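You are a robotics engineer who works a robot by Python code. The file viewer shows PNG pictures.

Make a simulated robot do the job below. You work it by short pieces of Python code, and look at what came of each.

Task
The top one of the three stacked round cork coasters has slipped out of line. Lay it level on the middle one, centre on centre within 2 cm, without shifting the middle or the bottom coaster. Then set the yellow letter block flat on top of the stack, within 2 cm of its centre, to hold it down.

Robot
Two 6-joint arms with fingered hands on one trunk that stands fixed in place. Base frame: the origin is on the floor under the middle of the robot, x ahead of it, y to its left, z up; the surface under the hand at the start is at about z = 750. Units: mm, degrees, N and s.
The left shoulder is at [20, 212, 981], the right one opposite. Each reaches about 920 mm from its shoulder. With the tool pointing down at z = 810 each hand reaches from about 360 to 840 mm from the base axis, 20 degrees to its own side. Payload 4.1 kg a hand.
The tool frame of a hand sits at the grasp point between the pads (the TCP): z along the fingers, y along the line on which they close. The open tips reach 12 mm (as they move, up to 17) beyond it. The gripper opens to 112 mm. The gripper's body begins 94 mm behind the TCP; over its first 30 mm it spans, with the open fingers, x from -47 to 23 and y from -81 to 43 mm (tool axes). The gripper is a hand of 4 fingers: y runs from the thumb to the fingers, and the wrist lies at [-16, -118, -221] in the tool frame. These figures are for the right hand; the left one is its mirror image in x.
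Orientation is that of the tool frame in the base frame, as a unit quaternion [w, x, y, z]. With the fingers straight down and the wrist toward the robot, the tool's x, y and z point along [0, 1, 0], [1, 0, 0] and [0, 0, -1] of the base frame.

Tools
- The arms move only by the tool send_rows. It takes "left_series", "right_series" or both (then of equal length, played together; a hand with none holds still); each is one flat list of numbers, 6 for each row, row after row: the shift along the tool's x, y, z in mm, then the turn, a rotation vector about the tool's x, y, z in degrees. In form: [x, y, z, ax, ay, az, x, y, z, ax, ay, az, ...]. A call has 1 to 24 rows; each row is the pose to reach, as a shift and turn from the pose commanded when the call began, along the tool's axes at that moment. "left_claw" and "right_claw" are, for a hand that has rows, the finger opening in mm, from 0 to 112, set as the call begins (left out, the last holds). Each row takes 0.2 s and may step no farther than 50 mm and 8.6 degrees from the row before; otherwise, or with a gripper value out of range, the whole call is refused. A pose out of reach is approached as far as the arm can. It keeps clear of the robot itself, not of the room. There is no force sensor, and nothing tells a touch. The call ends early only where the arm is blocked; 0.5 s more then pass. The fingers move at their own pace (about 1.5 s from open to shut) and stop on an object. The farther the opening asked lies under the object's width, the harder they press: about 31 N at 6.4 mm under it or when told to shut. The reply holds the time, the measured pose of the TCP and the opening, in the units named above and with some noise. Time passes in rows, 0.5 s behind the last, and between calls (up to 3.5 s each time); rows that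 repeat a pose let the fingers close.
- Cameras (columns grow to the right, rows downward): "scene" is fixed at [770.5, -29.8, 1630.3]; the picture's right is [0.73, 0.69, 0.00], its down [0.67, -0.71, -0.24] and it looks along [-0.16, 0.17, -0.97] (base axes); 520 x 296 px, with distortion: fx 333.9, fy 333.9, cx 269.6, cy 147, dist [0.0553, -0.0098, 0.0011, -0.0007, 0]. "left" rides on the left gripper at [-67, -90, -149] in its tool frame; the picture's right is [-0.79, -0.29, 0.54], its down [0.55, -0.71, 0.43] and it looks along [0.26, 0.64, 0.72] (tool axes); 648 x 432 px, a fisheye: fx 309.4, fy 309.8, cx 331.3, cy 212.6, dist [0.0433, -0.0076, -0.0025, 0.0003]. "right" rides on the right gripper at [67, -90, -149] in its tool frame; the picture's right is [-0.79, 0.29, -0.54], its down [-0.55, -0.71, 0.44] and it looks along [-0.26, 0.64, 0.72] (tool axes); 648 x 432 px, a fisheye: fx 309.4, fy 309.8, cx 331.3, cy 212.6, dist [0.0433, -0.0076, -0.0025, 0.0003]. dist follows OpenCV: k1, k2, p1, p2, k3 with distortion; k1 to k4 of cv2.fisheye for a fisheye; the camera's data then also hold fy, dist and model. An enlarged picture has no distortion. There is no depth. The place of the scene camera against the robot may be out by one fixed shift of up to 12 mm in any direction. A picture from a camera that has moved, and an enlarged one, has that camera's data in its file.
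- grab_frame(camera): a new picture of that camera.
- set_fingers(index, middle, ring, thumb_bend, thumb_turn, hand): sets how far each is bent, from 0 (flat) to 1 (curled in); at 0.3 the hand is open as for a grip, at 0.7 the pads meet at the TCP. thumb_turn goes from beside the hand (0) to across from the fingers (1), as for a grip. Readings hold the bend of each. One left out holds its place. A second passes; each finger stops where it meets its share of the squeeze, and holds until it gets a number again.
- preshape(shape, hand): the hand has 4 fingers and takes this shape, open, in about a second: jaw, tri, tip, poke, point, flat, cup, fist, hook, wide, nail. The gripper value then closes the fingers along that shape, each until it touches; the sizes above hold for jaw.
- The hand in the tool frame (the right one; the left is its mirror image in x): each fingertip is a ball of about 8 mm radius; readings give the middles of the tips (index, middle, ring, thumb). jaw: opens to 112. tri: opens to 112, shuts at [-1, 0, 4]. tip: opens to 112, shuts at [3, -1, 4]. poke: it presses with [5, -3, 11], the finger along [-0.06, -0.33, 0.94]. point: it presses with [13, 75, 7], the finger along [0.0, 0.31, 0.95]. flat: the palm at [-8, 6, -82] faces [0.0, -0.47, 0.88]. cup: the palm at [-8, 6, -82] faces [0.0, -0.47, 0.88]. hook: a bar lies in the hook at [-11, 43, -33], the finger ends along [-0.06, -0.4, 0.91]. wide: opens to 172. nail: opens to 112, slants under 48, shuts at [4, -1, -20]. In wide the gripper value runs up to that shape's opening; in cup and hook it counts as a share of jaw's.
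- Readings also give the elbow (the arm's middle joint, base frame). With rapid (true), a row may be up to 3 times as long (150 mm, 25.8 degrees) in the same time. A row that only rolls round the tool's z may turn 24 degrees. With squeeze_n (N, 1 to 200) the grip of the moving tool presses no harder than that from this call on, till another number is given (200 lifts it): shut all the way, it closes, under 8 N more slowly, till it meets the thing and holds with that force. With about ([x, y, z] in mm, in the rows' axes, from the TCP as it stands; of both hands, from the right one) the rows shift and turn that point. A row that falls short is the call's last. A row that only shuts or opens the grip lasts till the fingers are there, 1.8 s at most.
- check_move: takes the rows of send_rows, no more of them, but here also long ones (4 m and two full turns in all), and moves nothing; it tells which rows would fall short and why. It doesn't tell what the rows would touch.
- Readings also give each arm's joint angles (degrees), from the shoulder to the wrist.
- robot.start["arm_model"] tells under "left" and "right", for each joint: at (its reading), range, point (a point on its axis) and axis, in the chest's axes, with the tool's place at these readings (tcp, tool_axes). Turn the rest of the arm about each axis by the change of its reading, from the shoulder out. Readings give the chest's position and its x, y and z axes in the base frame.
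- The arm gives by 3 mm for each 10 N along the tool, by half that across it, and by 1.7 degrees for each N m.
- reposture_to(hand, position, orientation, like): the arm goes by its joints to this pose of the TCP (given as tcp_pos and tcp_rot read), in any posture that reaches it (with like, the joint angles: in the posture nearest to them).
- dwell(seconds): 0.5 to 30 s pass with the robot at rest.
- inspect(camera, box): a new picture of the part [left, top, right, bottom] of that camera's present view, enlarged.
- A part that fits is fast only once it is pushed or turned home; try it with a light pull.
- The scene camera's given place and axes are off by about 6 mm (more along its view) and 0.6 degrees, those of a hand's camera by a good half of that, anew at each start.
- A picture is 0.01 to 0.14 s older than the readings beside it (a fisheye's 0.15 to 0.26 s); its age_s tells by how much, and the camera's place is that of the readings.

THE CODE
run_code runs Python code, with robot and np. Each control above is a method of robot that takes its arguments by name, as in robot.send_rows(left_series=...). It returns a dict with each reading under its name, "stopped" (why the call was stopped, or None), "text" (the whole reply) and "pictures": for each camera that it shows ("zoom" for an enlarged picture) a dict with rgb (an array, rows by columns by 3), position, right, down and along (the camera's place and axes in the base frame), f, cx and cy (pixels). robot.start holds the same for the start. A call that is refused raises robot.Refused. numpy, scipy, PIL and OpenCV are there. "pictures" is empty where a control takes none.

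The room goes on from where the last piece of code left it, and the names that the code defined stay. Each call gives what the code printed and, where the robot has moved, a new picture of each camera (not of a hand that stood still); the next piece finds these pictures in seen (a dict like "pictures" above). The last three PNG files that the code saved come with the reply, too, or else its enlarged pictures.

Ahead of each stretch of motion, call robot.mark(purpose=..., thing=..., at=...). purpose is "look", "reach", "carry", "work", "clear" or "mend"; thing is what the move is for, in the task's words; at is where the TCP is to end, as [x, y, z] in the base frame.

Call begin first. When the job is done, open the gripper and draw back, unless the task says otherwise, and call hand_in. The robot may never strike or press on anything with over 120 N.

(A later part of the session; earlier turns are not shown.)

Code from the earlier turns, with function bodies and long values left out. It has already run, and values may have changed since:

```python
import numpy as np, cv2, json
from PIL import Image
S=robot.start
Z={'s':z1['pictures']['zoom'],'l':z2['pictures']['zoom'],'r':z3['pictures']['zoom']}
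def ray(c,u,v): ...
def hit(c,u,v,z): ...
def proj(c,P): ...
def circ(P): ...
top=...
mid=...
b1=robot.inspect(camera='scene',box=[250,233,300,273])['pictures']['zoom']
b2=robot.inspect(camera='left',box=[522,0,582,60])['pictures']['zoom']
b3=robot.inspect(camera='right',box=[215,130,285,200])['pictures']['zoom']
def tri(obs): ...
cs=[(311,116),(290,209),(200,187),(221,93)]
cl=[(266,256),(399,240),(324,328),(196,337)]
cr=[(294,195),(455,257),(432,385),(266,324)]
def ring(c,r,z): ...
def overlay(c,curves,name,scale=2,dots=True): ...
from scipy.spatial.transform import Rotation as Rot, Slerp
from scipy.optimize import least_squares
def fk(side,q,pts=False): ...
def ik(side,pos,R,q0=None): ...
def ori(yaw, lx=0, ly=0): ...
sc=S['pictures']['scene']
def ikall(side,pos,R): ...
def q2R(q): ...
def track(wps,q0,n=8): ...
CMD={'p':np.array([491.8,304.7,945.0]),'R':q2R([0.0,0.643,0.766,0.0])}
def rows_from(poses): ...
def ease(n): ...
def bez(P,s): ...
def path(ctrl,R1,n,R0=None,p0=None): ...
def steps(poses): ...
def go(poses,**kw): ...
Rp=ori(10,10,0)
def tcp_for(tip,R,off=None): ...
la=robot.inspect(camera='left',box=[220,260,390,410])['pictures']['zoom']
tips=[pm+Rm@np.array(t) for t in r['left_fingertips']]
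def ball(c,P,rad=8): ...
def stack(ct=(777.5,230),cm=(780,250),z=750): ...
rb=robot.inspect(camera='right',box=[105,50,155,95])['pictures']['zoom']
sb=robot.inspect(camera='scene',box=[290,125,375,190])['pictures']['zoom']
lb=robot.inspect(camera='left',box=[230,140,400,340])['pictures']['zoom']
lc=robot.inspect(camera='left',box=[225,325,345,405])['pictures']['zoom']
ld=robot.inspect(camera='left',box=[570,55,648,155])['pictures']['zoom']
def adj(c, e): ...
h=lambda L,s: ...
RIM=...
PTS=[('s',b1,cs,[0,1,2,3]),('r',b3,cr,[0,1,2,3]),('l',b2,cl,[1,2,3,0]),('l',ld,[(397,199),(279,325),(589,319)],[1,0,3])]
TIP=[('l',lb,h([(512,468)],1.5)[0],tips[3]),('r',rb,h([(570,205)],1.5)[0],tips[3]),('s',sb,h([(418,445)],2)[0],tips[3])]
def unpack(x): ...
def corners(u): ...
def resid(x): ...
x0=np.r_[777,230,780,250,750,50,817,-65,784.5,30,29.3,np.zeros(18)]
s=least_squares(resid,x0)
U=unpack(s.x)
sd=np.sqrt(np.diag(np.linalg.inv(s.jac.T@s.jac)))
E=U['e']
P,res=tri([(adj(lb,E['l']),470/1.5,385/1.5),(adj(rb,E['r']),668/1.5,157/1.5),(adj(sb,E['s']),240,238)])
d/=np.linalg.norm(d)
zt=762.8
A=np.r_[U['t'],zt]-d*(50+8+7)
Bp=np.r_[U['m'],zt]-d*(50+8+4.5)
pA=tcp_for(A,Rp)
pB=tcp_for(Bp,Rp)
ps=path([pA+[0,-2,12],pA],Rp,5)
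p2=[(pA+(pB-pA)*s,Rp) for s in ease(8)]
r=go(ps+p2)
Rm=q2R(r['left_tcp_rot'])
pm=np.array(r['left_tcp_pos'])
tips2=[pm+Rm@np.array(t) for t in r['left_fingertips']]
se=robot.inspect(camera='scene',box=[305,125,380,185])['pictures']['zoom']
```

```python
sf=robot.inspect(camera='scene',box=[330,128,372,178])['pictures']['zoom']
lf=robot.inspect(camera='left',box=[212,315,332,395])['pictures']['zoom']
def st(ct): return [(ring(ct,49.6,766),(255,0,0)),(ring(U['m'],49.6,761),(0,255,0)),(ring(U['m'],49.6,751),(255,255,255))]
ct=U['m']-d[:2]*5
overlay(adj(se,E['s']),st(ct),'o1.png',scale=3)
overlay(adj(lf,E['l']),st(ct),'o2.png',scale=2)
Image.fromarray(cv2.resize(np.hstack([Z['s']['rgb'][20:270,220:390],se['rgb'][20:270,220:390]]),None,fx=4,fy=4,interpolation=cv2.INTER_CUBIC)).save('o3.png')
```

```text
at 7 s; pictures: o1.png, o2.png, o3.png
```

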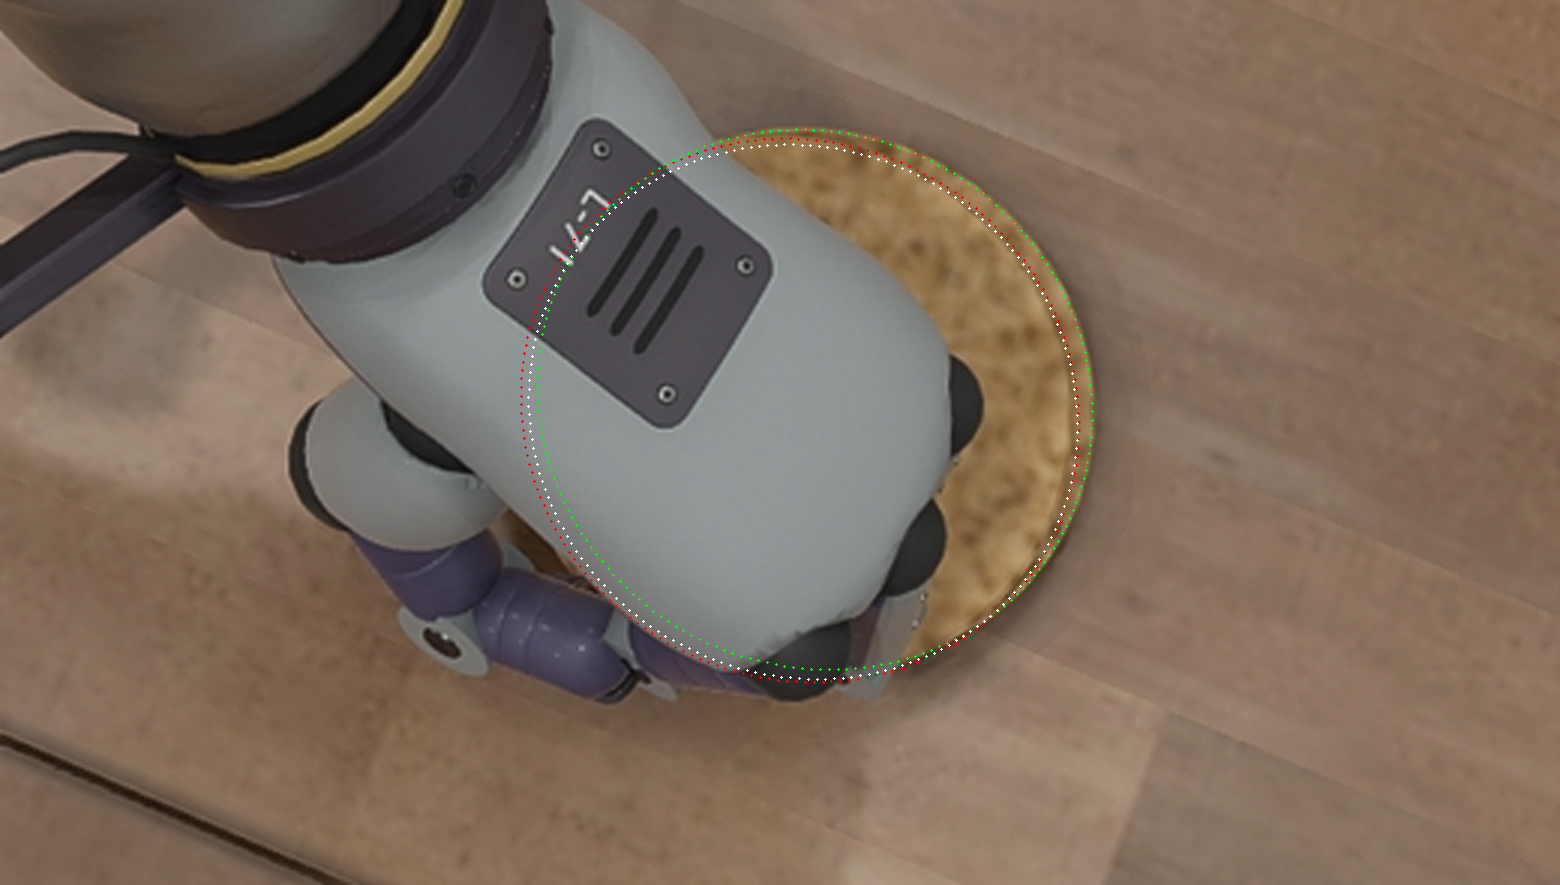

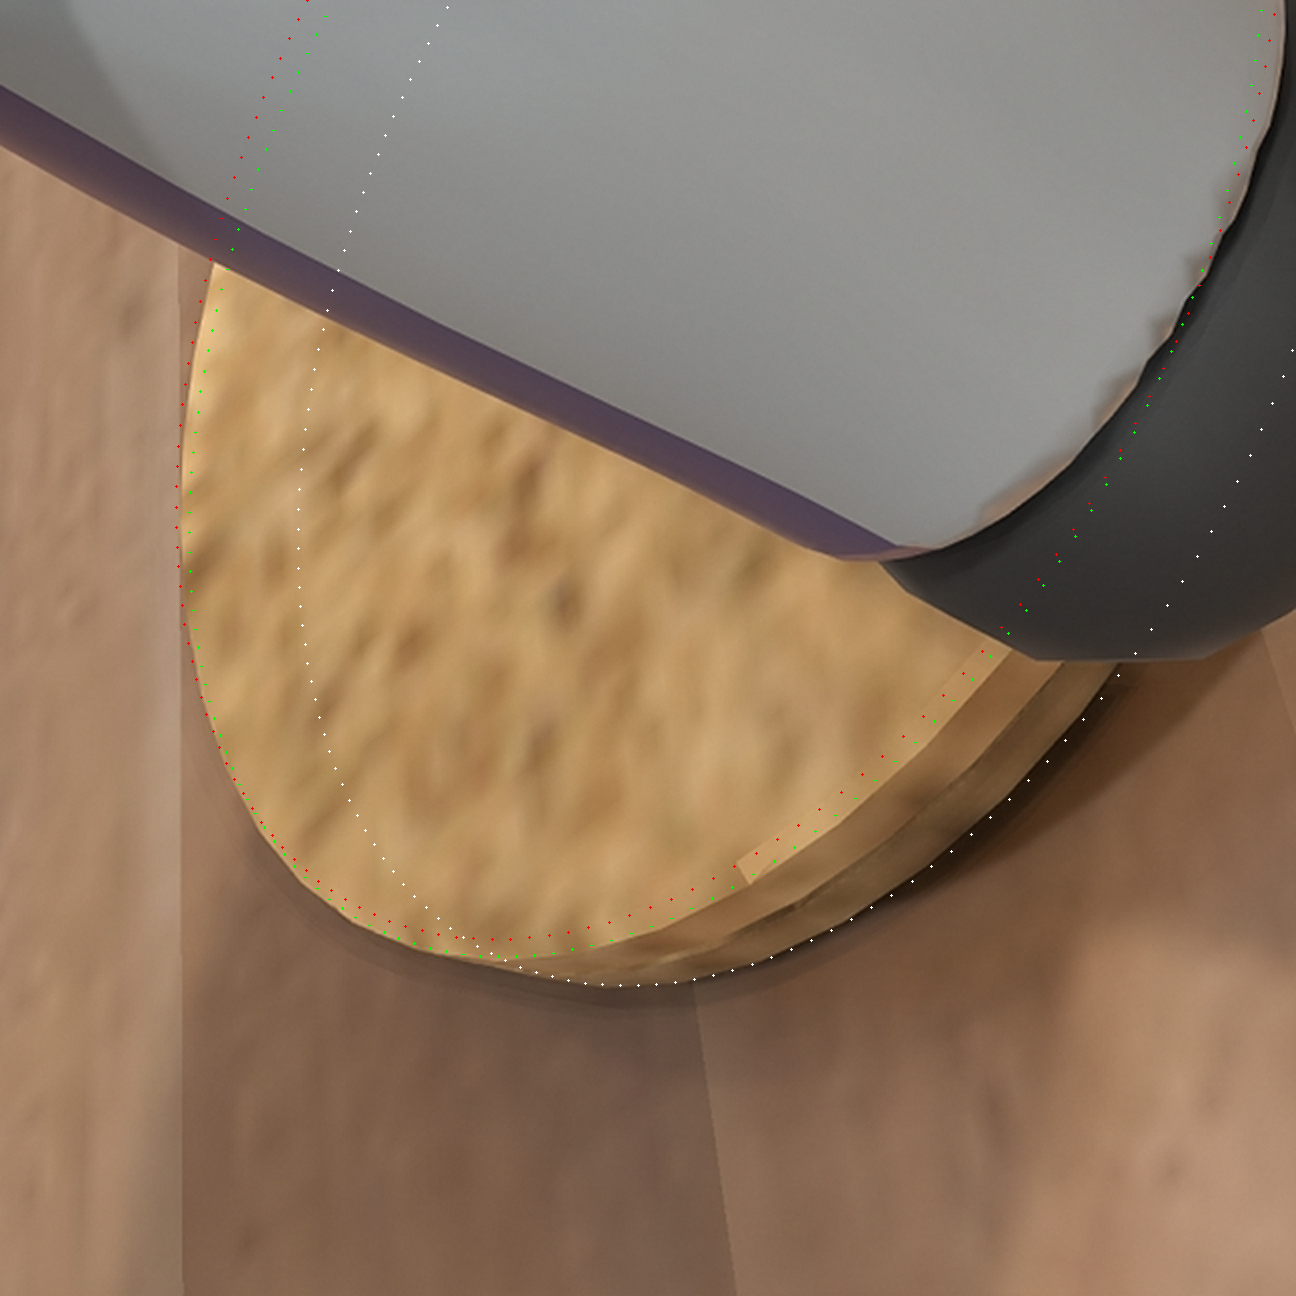

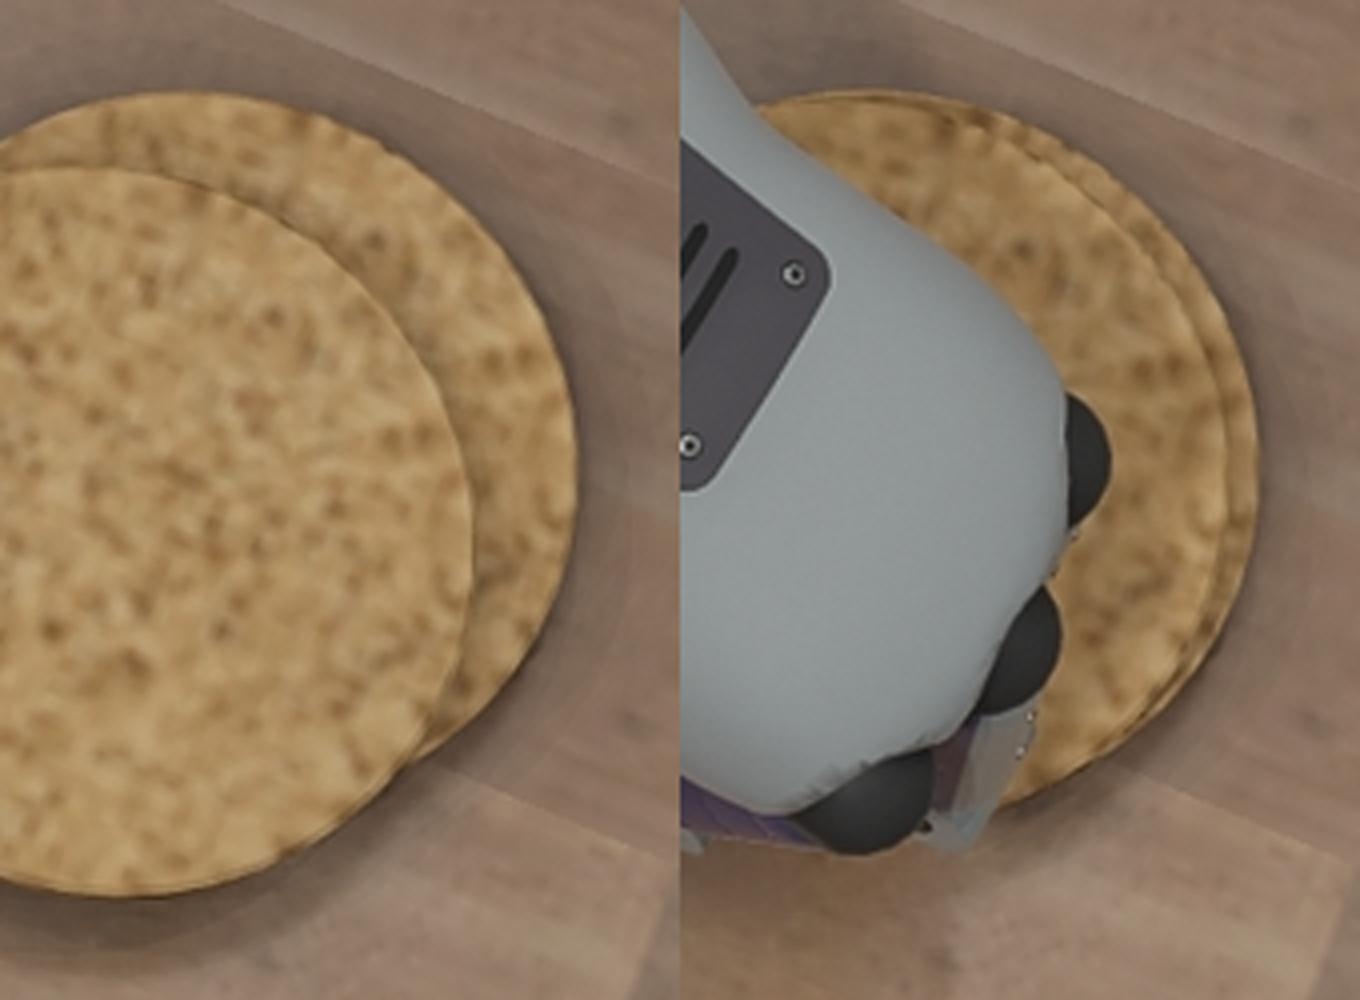

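```python
d2=np.array([np.cos(np.radians(74)),np.sin(np.radians(74)),0])
pC=CMD['p']+d2*4.2
robot.mark(purpose='work',thing='top cork coaster',at=pC.round().tolist())
r=go(path([pC],Rp,3))
Rb=ori(29.5,0,-33)
Rmid=Slerp([0,1],Rot.from_matrix([Rp,Rb]))(0.3).as_matrix()
pU=np.array([785,135,835.])
robot.mark(purpose='clear',thing='top cork coaster',at=pU.tolist())
ps=path([pC-d*22+[0,0,4],pC-d*28+[0,0,55],pU],Rmid,6)
print(steps(ps))
r=go(ps)
se=robot.inspect(camera='scene',box=[305,125,380,185])['pictures']['zoom']
re=robot.inspect(camera='right',box=[55,20,150,95])['pictures']['zoom']
```

```text
stopped None t 8.1 pos [785.1, 198.9, 761.4] cmd [785.2 199.4 762.5] rot err [-0.1   0.22  0.25] w 0.0
[[-4.5, -12.6, -2.5], [10.7, -16.0, -34.7], [27.1, -21.4, -44.4], [-16.7, -1.3, -39.1]] [0.9, 65.5, 0.0, 73.0, -112.9, 21.9, 105.5]
([8, 14, 20, 23, 20, 14], [1.4, 2.0, 2.3, 2.3, 2.0, 1.4])
stopped None t 9.7 pos [785.9, 134.5, 836.4] cmd [785. 135. 835.] rot err [-0.28  0.14  0.12] w 0.0
[[-4.5, -12.6, -2.5], [10.7, -16.0, -34.7], [27.1, -21.4, -44.4], [-16.7, -1.3, -39.1]] [-7.1, 60.8, 0.0, 73.2, -92.4, 22.6, 100.7]
at 10 s; pictures: scene, left, 034_zoom.png, 035_zoom.png
```

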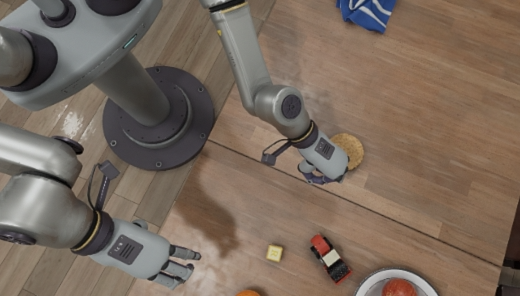

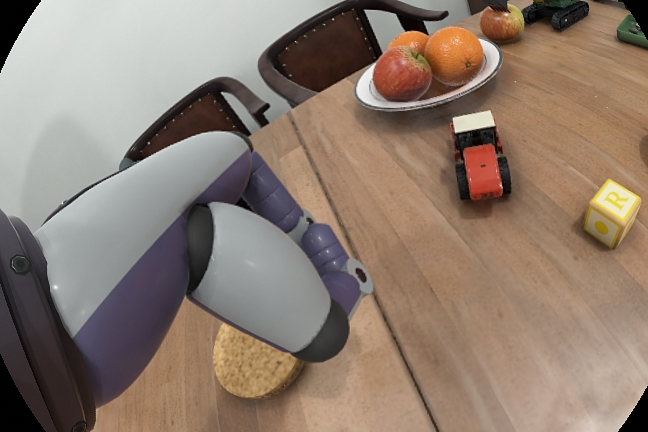

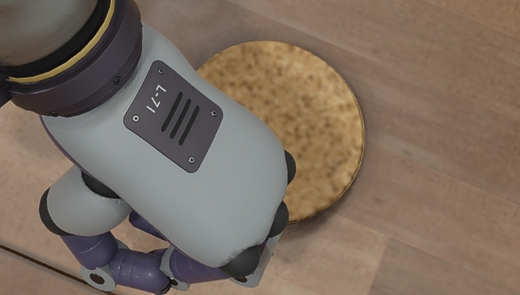

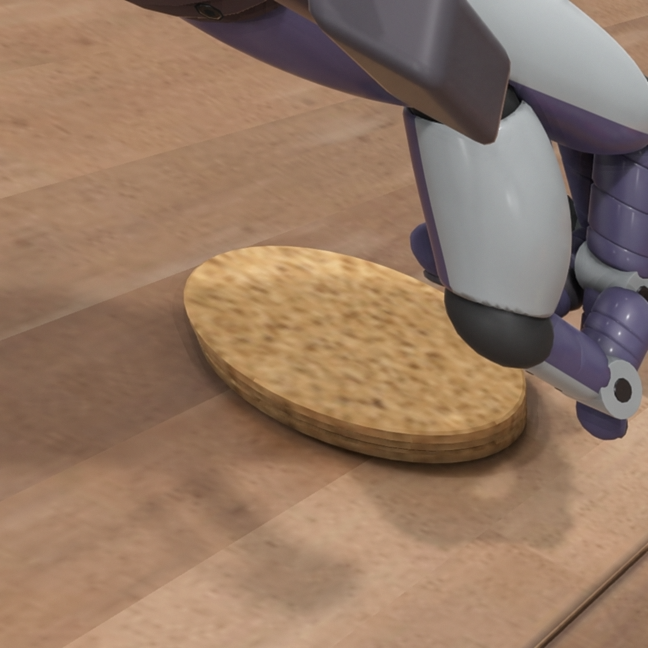

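```python
lg=robot.inspect(camera='left',box=[572,172,648,256])['pictures']['zoom']
robot.mark(purpose='reach',thing='yellow letter block',at=[818,-63,772])
r=robot.preshape(shape='tri',hand='left'); print(r['text'])
```

```text
time: 10.6
left_tcp_pos: [785.9, 134.5, 836.0]
left_tcp_rot: [0.114, 0.6, 0.792, 0.002]
left_width: 105.1
left_shape: tri
left_bend: [0.33, 0.36, 0.94, 0.19, 0.99]
left_fingertips: [[-11.1, 58.2, 4.9], [11.1, 54.2, 5.2], [27.1, -21.4, -44.4], [-0.1, -62.0, 3.4]]
left_joint angles: [-7.1, 60.9, 0.0, 73.2, -92.6, 22.5, 100.7]
left_elbow: [361.0, 223.1, 1134.8]
right_tcp_pos: [641.6, -184.6, 955.8]
right_tcp_rot: [0.0, 0.643, 0.766, 0.001]
right_width: 111.3
right_shape: jaw
right_bend: [0.3, 0.3, 0.3, 0.3, 0.97]
right_fingertips: [[12.2, 62.8, 3.6], [-11.0, 64.0, 3.9], [-34.5, 64.6, -0.7], [-0.2, -64.1, 1.6]]
right_joint angles: [-11.8, 33.5, 0.0, 92.4, -42.7, 25.5, 29.6]
right_elbow: [251.9, -267.5, 1270.2]
chest position: [0.3, -0.2, 980.6]
chest axes: [[1.0, 0.0, 0.0], [0.0, 1.0, 0.0], [0.0, 0.0, 1.0]]
at 11 s; pictures: scene, left, 037_zoom.png
```

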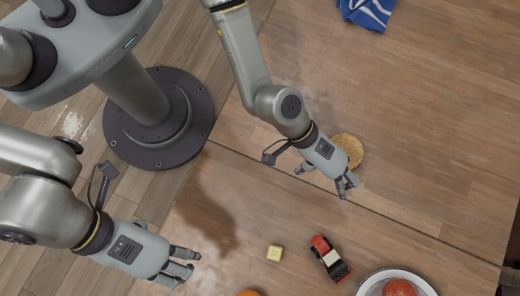

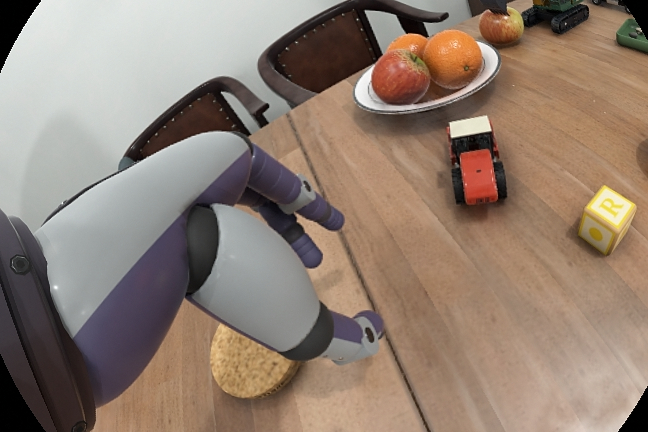

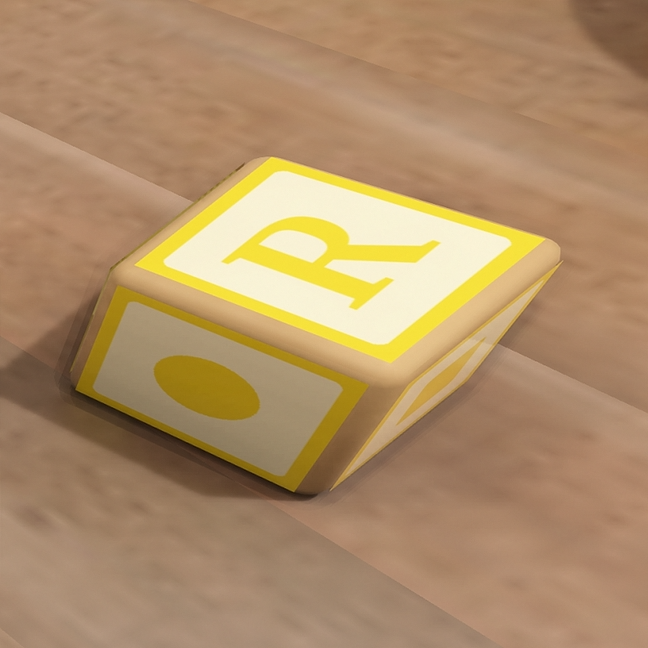

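```python
PTS.append(('l',lg,[(134,266),(271,157),(546,238),(392,362)],[0,1,2,3]))
s=least_squares(resid,s.x if hasattr(s,'x') else x0);U=unpack(s.x);E=U['e']
print({k:v for k,v in U.items()},np.sqrt(np.mean(s.fun**2)))
# side face with the dot (normal = +ey): solve for half-size
a=np.radians(U['yaw']);ex=np.array([np.cos(a),np.sin(a),0]);ey=np.array([-np.sin(a),np.cos(a),0])
c=adj(lg,E['l'])
def f2(x):
    hh=x[0];cen=U['b']-[0,0,hh]+ey*hh;f=U['f']/2
    P=[cen+f*(i*ex+np.array([0,0,j])) for i,j in ((1,1),(-1,1),(-1,-1),(1,-1))]
    return (proj(c,P)-np.array([(118,287),(366,383),(298,492),(76,390)])).ravel()
o=least_squares(f2,[17]);print('half',o.x,o.fun)
g=robot.grab_frame(camera='left')['pictures']['left']; gl=adj(g,E['l'])
for nm,(u,v,z) in dict(wheelL=(457,203,755),wheelR=(503,200,755),nose=(482,200,775)).items(): print(nm,hit(gl,u,v,z))
print('nose tri',tri([(gl,481,188),(adj(S['pictures']['right'],E['r']),228,98)]))
print('roof tri',tri([(gl,470,127),(adj(S['pictures']['right'],E['r']),259,83),(adj(sc,E['s']),331,259)]))
Rb=ori(U['yaw'],0,-33)
pG=np.r_[U['b'][:2],775.5]+ey*2.5
ps=path([[790,40,852],pG+ey*20+[0,0,75],pG],Rb,12)
print(steps(ps)); print(np.array([p for p,_ in ps]).round()); print(robot.check_move(left_series=rows_from(ps))['text'])
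```

```text
{'t': array([780.49, 232.1 ]), 'm': array([783.51, 251.43]), 'z': np.float64(753.8832778019148), 'r': np.float64(49.74666233166196), 'b': array([820.62, -64.47, 783.91]), 'yaw': np.float64(29.316119307991322), 'f': np.float64(29.77991825054299), 'e': {'l': array([-3.1 ,  0.2 ,  6.54,  0.68, -0.03,  0.26]), 'r': array([ 3.52,  1.75, -7.04,  0.2 , -0.27,  0.43]), 's': array([ 1.06, -0.15, -2.69, -0.18,  0.11,  0.37])}} 1.1406072370422458
half [15.51] [ -6.93  -8.42  -1.72  -5.26 -10.23  -4.76  -8.1   -4.63]
wheelL [889.62  52.   755.  ]
wheelR [877.4   10.89 755.  ]
nose [867.28  32.76 775.  ]
nose tri (array([865.69,  32.77, 793.71]), array([1.8, 1.8]))
roof tri (array([923.27,  20.35, 809.75]), array([1.3, 1.8, 2.5]))
([15, 19, 23, 24, 25, 24, 22, 20, 18, 16, 14, 12], [1.4, 1.8, 2.2, 2.5, 2.7, 2.7, 2.7, 2.7, 2.5, 2.2, 1.8, 1.4])
[[786. 120. 837.]
 [787. 101. 840.]
 [790.  79. 843.]
 [793.  55. 844.]
 [796.  30. 843.]
 [800.   7. 840.]
 [805. -13. 833.]
 [809. -31. 824.]
 [812. -44. 813.]
 [815. -53. 799.]
 [818. -59. 787.]
 [819. -62. 776.]]
every row is in reach
left fingertips at the last pose, as now bent (base frame): [[880.0, -42.0, 779.0], [868.0, -28.0, 765.0], [778.0, -31.0, 799.0], [766.0, -95.0, 773.0]]
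at 11 s; pictures: scene
```

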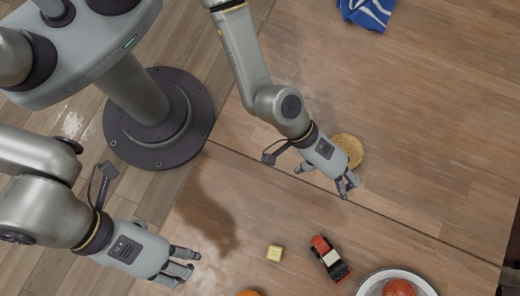

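```python
lg2=robot.inspect(camera='left',box=[567,178,643,262])['pictures']['zoom']
lh=robot.inspect(camera='left',box=[200,310,310,408])['pictures']['zoom']
li=robot.inspect(camera='left',box=[280,190,400,370])['pictures']['zoom']
print(lg2['position'],lg['position'],lg2['age_s'])
```

```text
[689.3  65.7 980. ] [689.3  65.7 980.4] 0.251
at 11 s; pictures: 043_zoom.png, 044_zoom.png, 045_zoom.png
```

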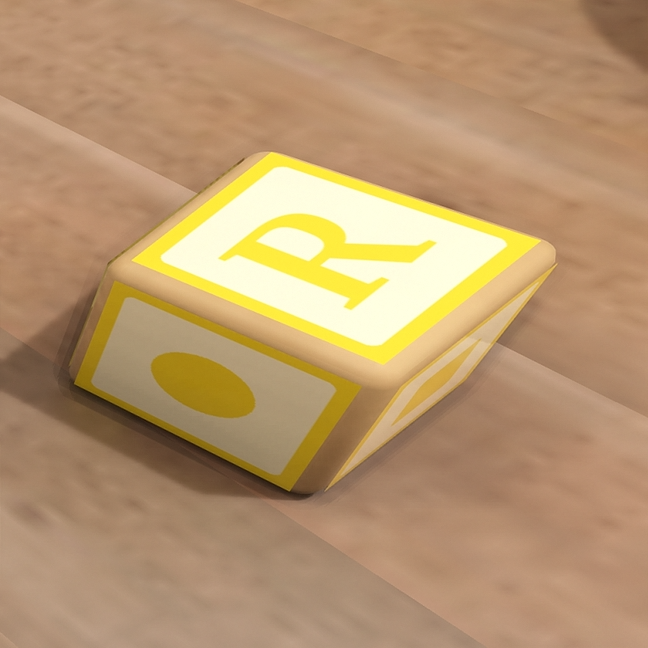

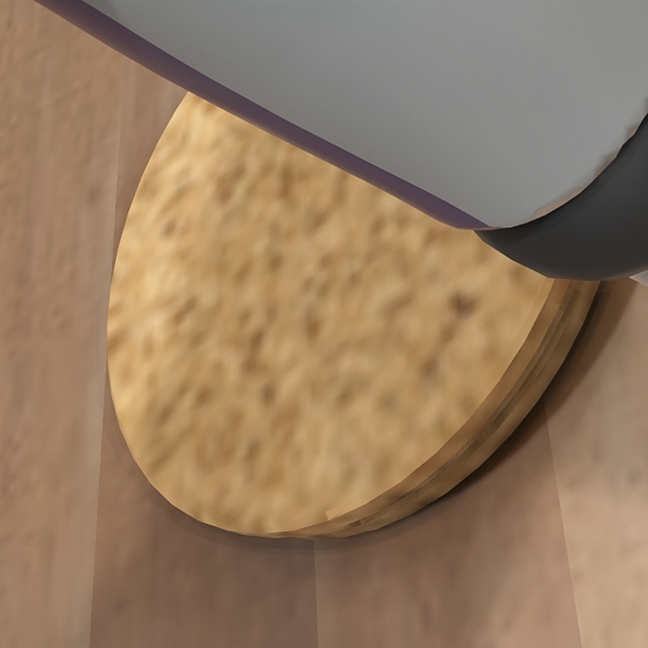

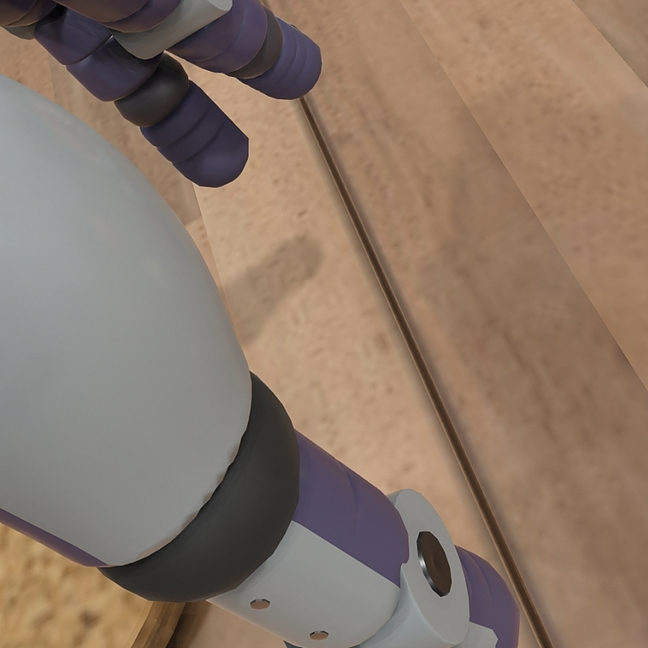

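```python
RIM_old=RIM;PTS_old=PTS
RIM=RIM_old[:6]+[('l',lh,[(188,93),(140,182),(112,275),(107,370),(128,455),(175,510),(240,535),(330,520),(420,468),(490,392),(552,282)],'t2')]
PTS=PTS_old[:3]+[('l',lg2,[(131,260),(270,152),(541,240),(387,364)],[0,1,2,3])]
_un=unpack
def unpack(x):
    u=_un(x);u['t2']=x[29:31];return u
s=least_squares(resid,np.r_[x0,781,250]);U=unpack(s.x);E=U['e'];sd=np.sqrt(np.diag(np.linalg.inv(s.jac.T@s.jac)))
print(U,'\n',sd[:11],np.sqrt(np.mean(s.fun**2)))
a=np.radians(U['yaw']);ex=np.array([np.cos(a),np.sin(a),0]);ey=np.array([-np.sin(a),np.cos(a),0])
c=adj(lg2,E['l'])
topc=U['b']
def f2(x):
    hh=x[0];b=topc+x[1:3]@np.array([ex,ey]);cen=b-[0,0,hh]+ey*hh;f=U['f']/2
    P=[cen+f*(i*ex+np.array([0,0,j])) for i,j in ((1,1),(-1,1),(-1,-1),(1,-1))]+[b+f*(i*ex+j*ey) for i,j in ((1,1),(1,-1),(-1,-1),(-1,1))]
    return (proj(c,P)-np.array([(115,282),(361,385),(291,491),(74,384),(131,260),(270,152),(541,240),(387,364)])).ravel()
o=least_squares(f2,[17,0,0]);print('half',o.x,o.fun)
```

```text
{'t': array([778.61, 230.48]), 'm': array([781.38, 250.18]), 'z': np.float64(751.479319317825), 'r': np.float64(49.31380247179011), 'b': array([816.98, -62.91, 784.94]), 'yaw': np.float64(29.426828730318086), 'f': np.float64(29.10794958818579), 'e': {'l': array([-0.26, -1.89,  4.9 ,  0.11,  0.04,  0.04]), 'r': array([-0.05,  0.62, -3.52,  0.16, -0.25,  0.17]), 's': array([ 2.29,  0.81,  7.43, -0.09, -0.  ,  0.61])}, 't2': array([779.18, 248.48])} 
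 [1.15 1.08 1.18 1.14 1.64 0.2  1.36 1.08 2.02 0.56 0.31] 0.6550012425827099
half [17.17 -0.26  0.05] [-0.21 -1.55  2.73  1.58 -1.49  0.38 -1.22 -0.03  0.61  0.14  0.33 -0.96
  0.26 -0.64 -1.55  0.51]
at 11 s; pictures: none, as the robot has not moved
```

```python
Rb=ori(29.5,0,-33)
Bc=np.array([817.3,-63.0])
pG=np.r_[Bc,776.0]+ey*2.5
ps=path([[785,40,855],pG+ey*15+[0,0,78],pG],Rb,12)
print(steps(ps)); print(robot.check_move(left_series=rows_from(ps))['text'])
robot.mark(purpose='reach',thing='yellow letter block',at=pG.round().tolist())
r=go(ps,left_claw=62)
Rm=q2R(r['left_tcp_rot']);pm=np.array(r['left_tcp_pos'])
tips3=np.array([pm+Rm@np.array(t) for t in r['left_fingertips']]); print(tips3)
print('in block frame',np.c_[(tips3-np.r_[Bc,0])@ex,(tips3-np.r_[Bc,0])@ey,tips3[:,2]])
```

```text
([15, 20, 23, 25, 25, 24, 22, 20, 18, 16, 15, 12], [1.4, 1.8, 2.2, 2.5, 2.7, 2.8, 2.8, 2.7, 2.5, 2.2, 1.8, 1.4])
every row is in reach
left fingertips at the last pose, as now bent (base frame): [[876.0, -41.0, 779.0], [865.0, -26.0, 766.0], [775.0, -30.0, 799.0], [762.0, -93.0, 774.0]]
stopped None t 13.5 pos [816.8, -62.1, 775.6] cmd [816.1 -60.8 776. ] rot err [-0.03 -0.07  0.  ] w 61.3
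[[-10.1, 37.6, 4.4], [10.9, 39.0, 4.3], [27.1, -21.9, -44.8], [-0.1, -40.1, 4.4]] [-18.7, 85.0, 0.0, 42.7, -72.3, 23.7, 112.3]
[[854.87 -53.04 777.45]
 [847.41 -36.98 766.08]
 [774.5  -31.85 798.34]
 [783.13 -84.01 771.93]]
in block frame [[ 37.62  -9.79 777.45]
 [ 39.01   7.87 766.08]
 [-21.97  48.16 798.34]
 [-40.09  -1.51 771.93]]
at 14 s; pictures: scene, left
```

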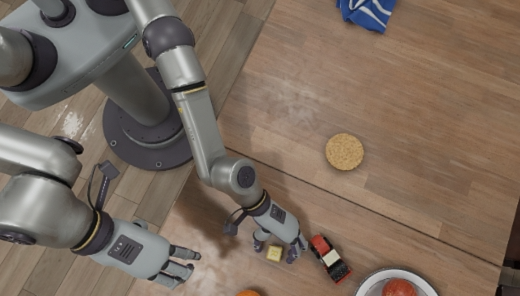

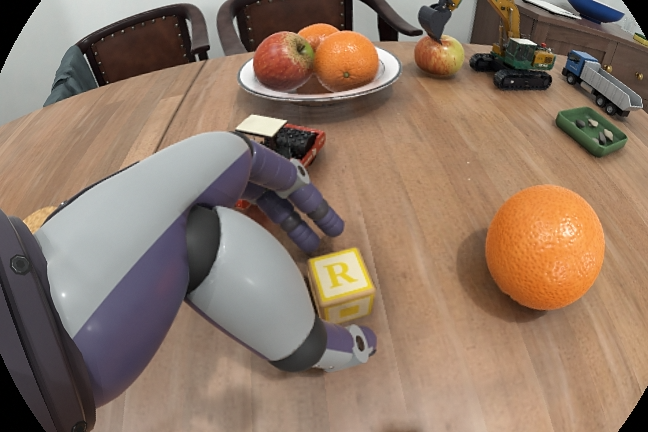

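```python
lj=robot.inspect(camera='left',box=[280,200,400,380])['pictures']['zoom']
sj=robot.inspect(camera='scene',box=[240,222,320,282])['pictures']['zoom']
def cube(cen,ex,ey,ez=np.array([0,0,1.]),hh=17.15,f=14.55):
    t=np.linspace(-1,1,15)[:,None];out=[]
    for n,a,b in ((ez,ex,ey),(-ex,ey,ez)):
        for sg in (-1,1): out+= [cen+n*hh+f*(a*sg+b*t),cen+n*hh+f*(b*sg+a*t)]
    return np.vstack(out)
K=cube(np.r_[Bc,767.8],ex,ey)
cj=adj(lj,E['l']);overlay(cj,[(K,(255,0,0))]+[(ball(cj,t),(0,255,255)) for t in tips3],'o1.png',scale=1.5)
cj=adj(sj,E['s']);overlay(cj,[(K,(255,0,0))]+[(ball(cj,t),(0,255,255)) for t in tips3],'o2.png',scale=2)
```

```text
at 14 s; pictures: o1.png, o2.png
```

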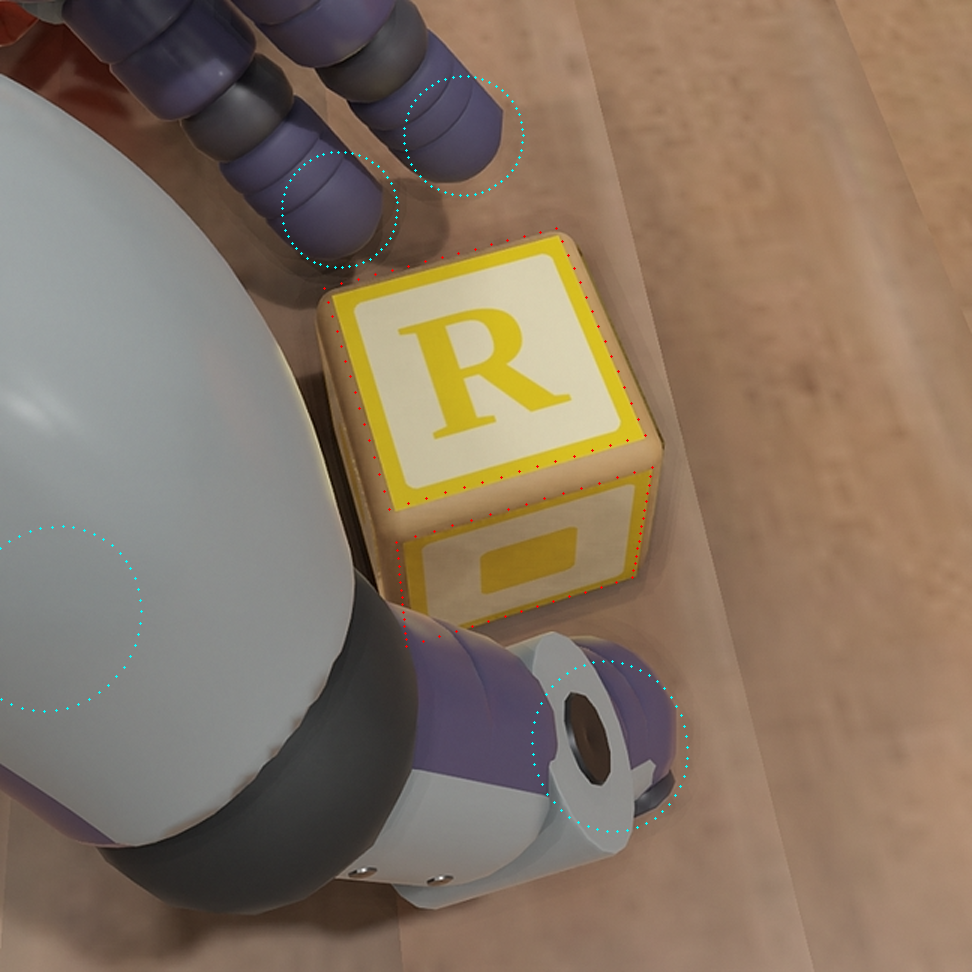

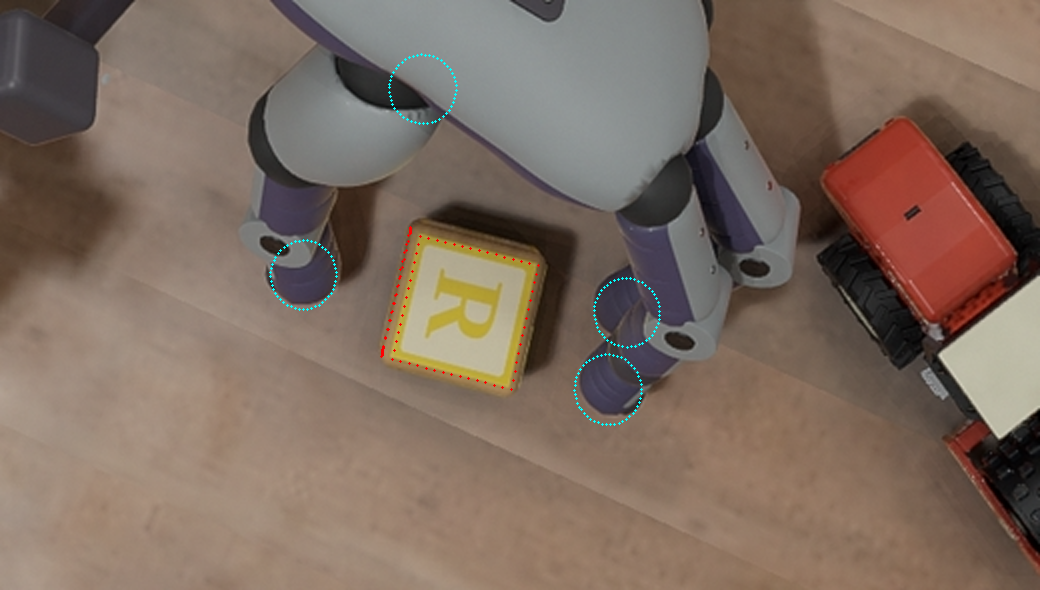

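```python
r=go([(CMD['p'].copy(),CMD['R'])],left_claw=0,squeeze_n=12)
Rm=q2R(r['left_tcp_rot']);pm=np.array(r['left_tcp_pos'])
tips3=np.array([pm+Rm@np.array(t) for t in r['left_fingertips']])
print('in block frame',np.c_[(tips3-np.r_[Bc,0])@ex,(tips3-np.r_[Bc,0])@ey,tips3[:,2]])
lj=robot.inspect(camera='left',box=[280,200,400,380])['pictures']['zoom']
sj=robot.inspect(camera='scene',box=[240,222,320,282])['pictures']['zoom']
cj=adj(lj,E['l']);overlay(cj,[(K,(255,0,0))]+[(ball(cj,t),(0,255,255)) for t in tips3],'o1.png',scale=1.5)
cj=adj(sj,E['s']);overlay(cj,[(K,(255,0,0))]+[(ball(cj,t),(0,255,255)) for t in tips3],'o2.png',scale=2)
```

```text
stopped None t 15.6 pos [817.1, -61.9, 776.0] cmd [816.1 -60.8 776. ] rot err [-0.12 -0.15  0.11] w 28.3
[[-8.1, 21.7, 4.7], [11.4, 21.7, 3.8], [27.3, -23.5, -53.1], [-0.1, -23.8, 2.8]] [-18.7, 85.0, 0.0, 42.7, -72.4, 23.7, 112.3]
in block frame [[ 22.1   -8.22 776.53]
 [ 22.05   8.59 766.61]
 [-23.34  52.89 805.47]
 [-23.43  -0.64 773.68]]
at 16 s; pictures: scene, left, o1.png, o2.png
```

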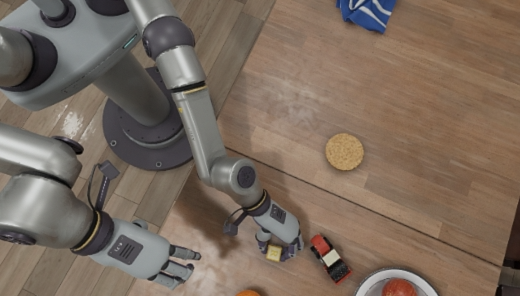

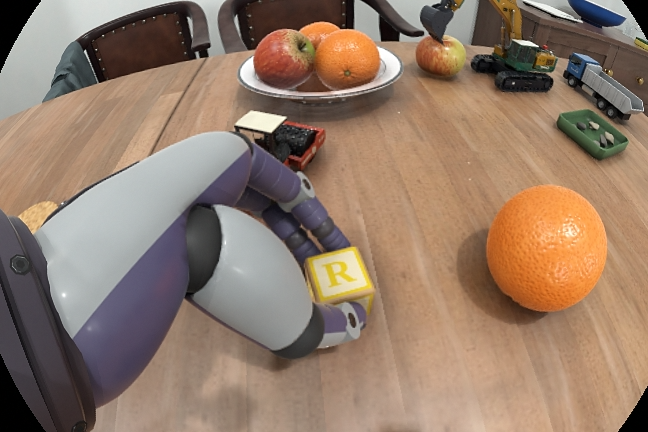

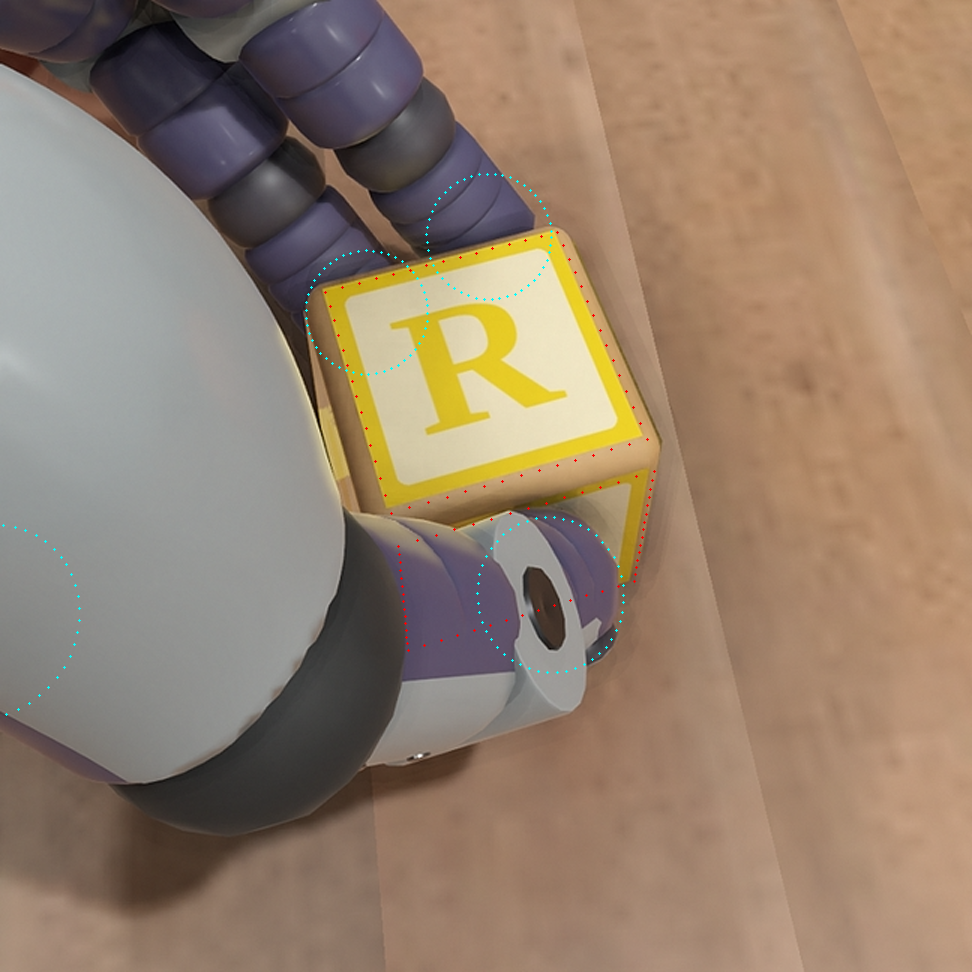

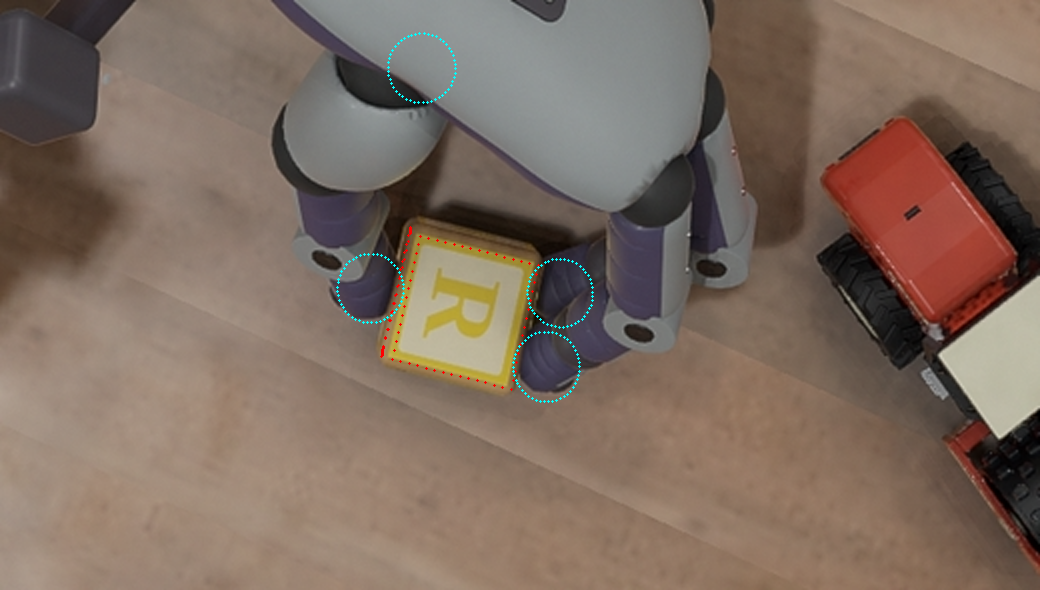

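```python
offB=Rm.T@(np.array([817.0,-62.6,767.8])-pm); RB_in=Rm.T@np.stack([ex,ey,[0,0,1]],1); print(offB)
Rc=ori(57,0,-33)
Ct=np.array([780.5,249.5,767.8+15])
pP=Ct-Rc@offB
p0=CMD['p'].copy()
ctrl=[p0+[-4,0,95],np.array([775,-30,870.]),pP+[-10,-50,75],pP+[0,0,14]]
sl=Slerp([0,1],Rot.from_matrix([Rb,Rc]))
ps=[]
for s_ in ease(16):
    p=bez([p0]+ctrl,s_); f=np.clip((p[1]-p0[1])/(pP[1]-p0[1]),0,1)
    ps.append((p,sl(f).as_matrix()))
print(steps(ps)); print(np.array([p for p,_ in ps]).round()); 
print(robot.check_move(left_series=rows_from(ps+[(pP,Rc)]))['text'])
q=np.array(r['left_joint angles'])
for p,R in ps+[(pP,Rc)]:
    q,e=ik('left',p,R,q);print(q.round(),round(e,1))
```

```text
[ 4.02 -0.44  7.17]
([13, 15, 15, 16, 17, 20, 25, 30, 35, 37, 37, 34, 30, 24, 18, 12], [0.0, 0.1, 0.3, 0.6, 1.1, 1.6, 2.1, 2.7, 3.0, 3.3, 3.2, 3.0, 2.5, 1.9, 1.3, 0.8])
[[815. -61. 789.]
 [813. -59. 804.]
 [811. -56. 819.]
 [807. -48. 832.]
 [802. -37. 843.]
 [796. -19. 852.]
 [791.   5. 857.]
 [786.  35. 859.]
 [782.  70. 859.]
 [779. 107. 855.]
 [777. 143. 850.]
 [776. 177. 842.]
 [777. 205. 833.]
 [778. 227. 823.]
 [779. 241. 814.]
 [780. 250. 805.]]
every row is in reach
left fingertips at the last pose, as now bent (base frame): [[800.0, 263.0, 791.0], [786.0, 272.0, 782.0], [724.0, 258.0, 822.0], [769.0, 229.0, 789.0]]
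[-19.  83.   0.  44. -71.  24. 111.] 0.0
[-20.  81.   0.  46. -71.  24. 112.] 0.0
[-20.  78.   0.  49. -73.  25. 114.] 0.0
[-19.  75.   0.  54. -76.  25. 117.] 0.0
[-19.  72.   0.  59. -81.  24. 123.] 0.0
[-18.  69.   0.  65. -86.  24. 129.] 0.0
[-16.  65.   0.  70. -92.  25. 136.] 0.0
[-14.  62.   0.  75. -98.  25. 142.] 0.0
[ -11.   60.    0.   79. -103.   26.  148.] 0.0
[  -8.   58.    0.   82. -107.   27.  152.] 0.0
[  -5.   56.    0.   84. -110.   28.  156.] 0.0
[  -3.   56.    0.   85. -113.   28.  158.] 0.0
[  -0.   56.    0.   85. -114.   29.  160.] 0.0
[   2.   56.    0.   85. -116.   29.  162.] 0.0
[   3.   57.    0.   84. -117.   29.  163.] 0.0
[   4.   58.    0.   83. -118.   29.  164.] 0.0
[   5.   59.    0.   83. -120.   29.  166.] 0.0
at 16 s; pictures: scene
```

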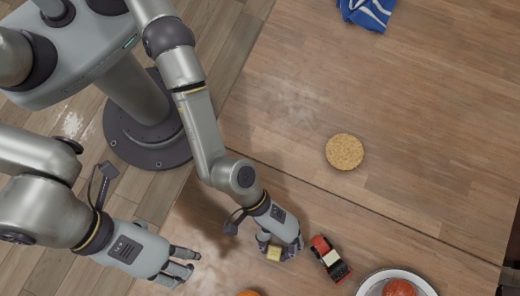

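```python
robot.mark(purpose='carry',thing='yellow letter block',at=pP.round().tolist())
r=go(ps)
Rm=q2R(r['left_tcp_rot']);pm=np.array(r['left_tcp_pos'])
cen=pm+Rm@offB; Ax=Rm@RB_in; print(cen,Ax)
K2=cube(cen,Ax[:,0],Ax[:,1],Ax[:,2])
lk=robot.inspect(camera='left',box=[280,200,400,380])['pictures']['zoom']
sk=robot.inspect(camera='scene',box=[305,120,385,180])['pictures']['zoom']
rk=robot.inspect(camera='right',box=[55,10,150,95])['pictures']['zoom']
cv=[(K2,(255,0,0)),(ring(U['t2'],49.5,766),(0,255,0))]
overlay(adj(lk,E['l']),cv,'o1.png',scale=1.5);overlay(adj(sk,E['s']),cv,'o2.png',scale=2);overlay(adj(rk,E['r']),cv,'o3.png',scale=1.5)
```

```text
stopped None t 19.3 pos [780.7, 250.7, 805.2] cmd [780.3 250.2 805. ] rot err [-0.1  -0.17  0.03] w 28.3
[[-8.1, 21.7, 4.7], [11.4, 21.7, 3.8], [27.7, -24.2, -62.0], [-0.1, -23.8, 2.8]] [4.0, 58.1, 0.0, 83.0, -117.6, 29.1, 163.8]
[780.93 250.02 797.  ] [[ 0.55 -0.84  0.  ]
 [ 0.84  0.55  0.  ]
 [-0.   -0.    1.  ]]
at 19 s; pictures: scene, left, o1.png, o2.png, o3.png
```

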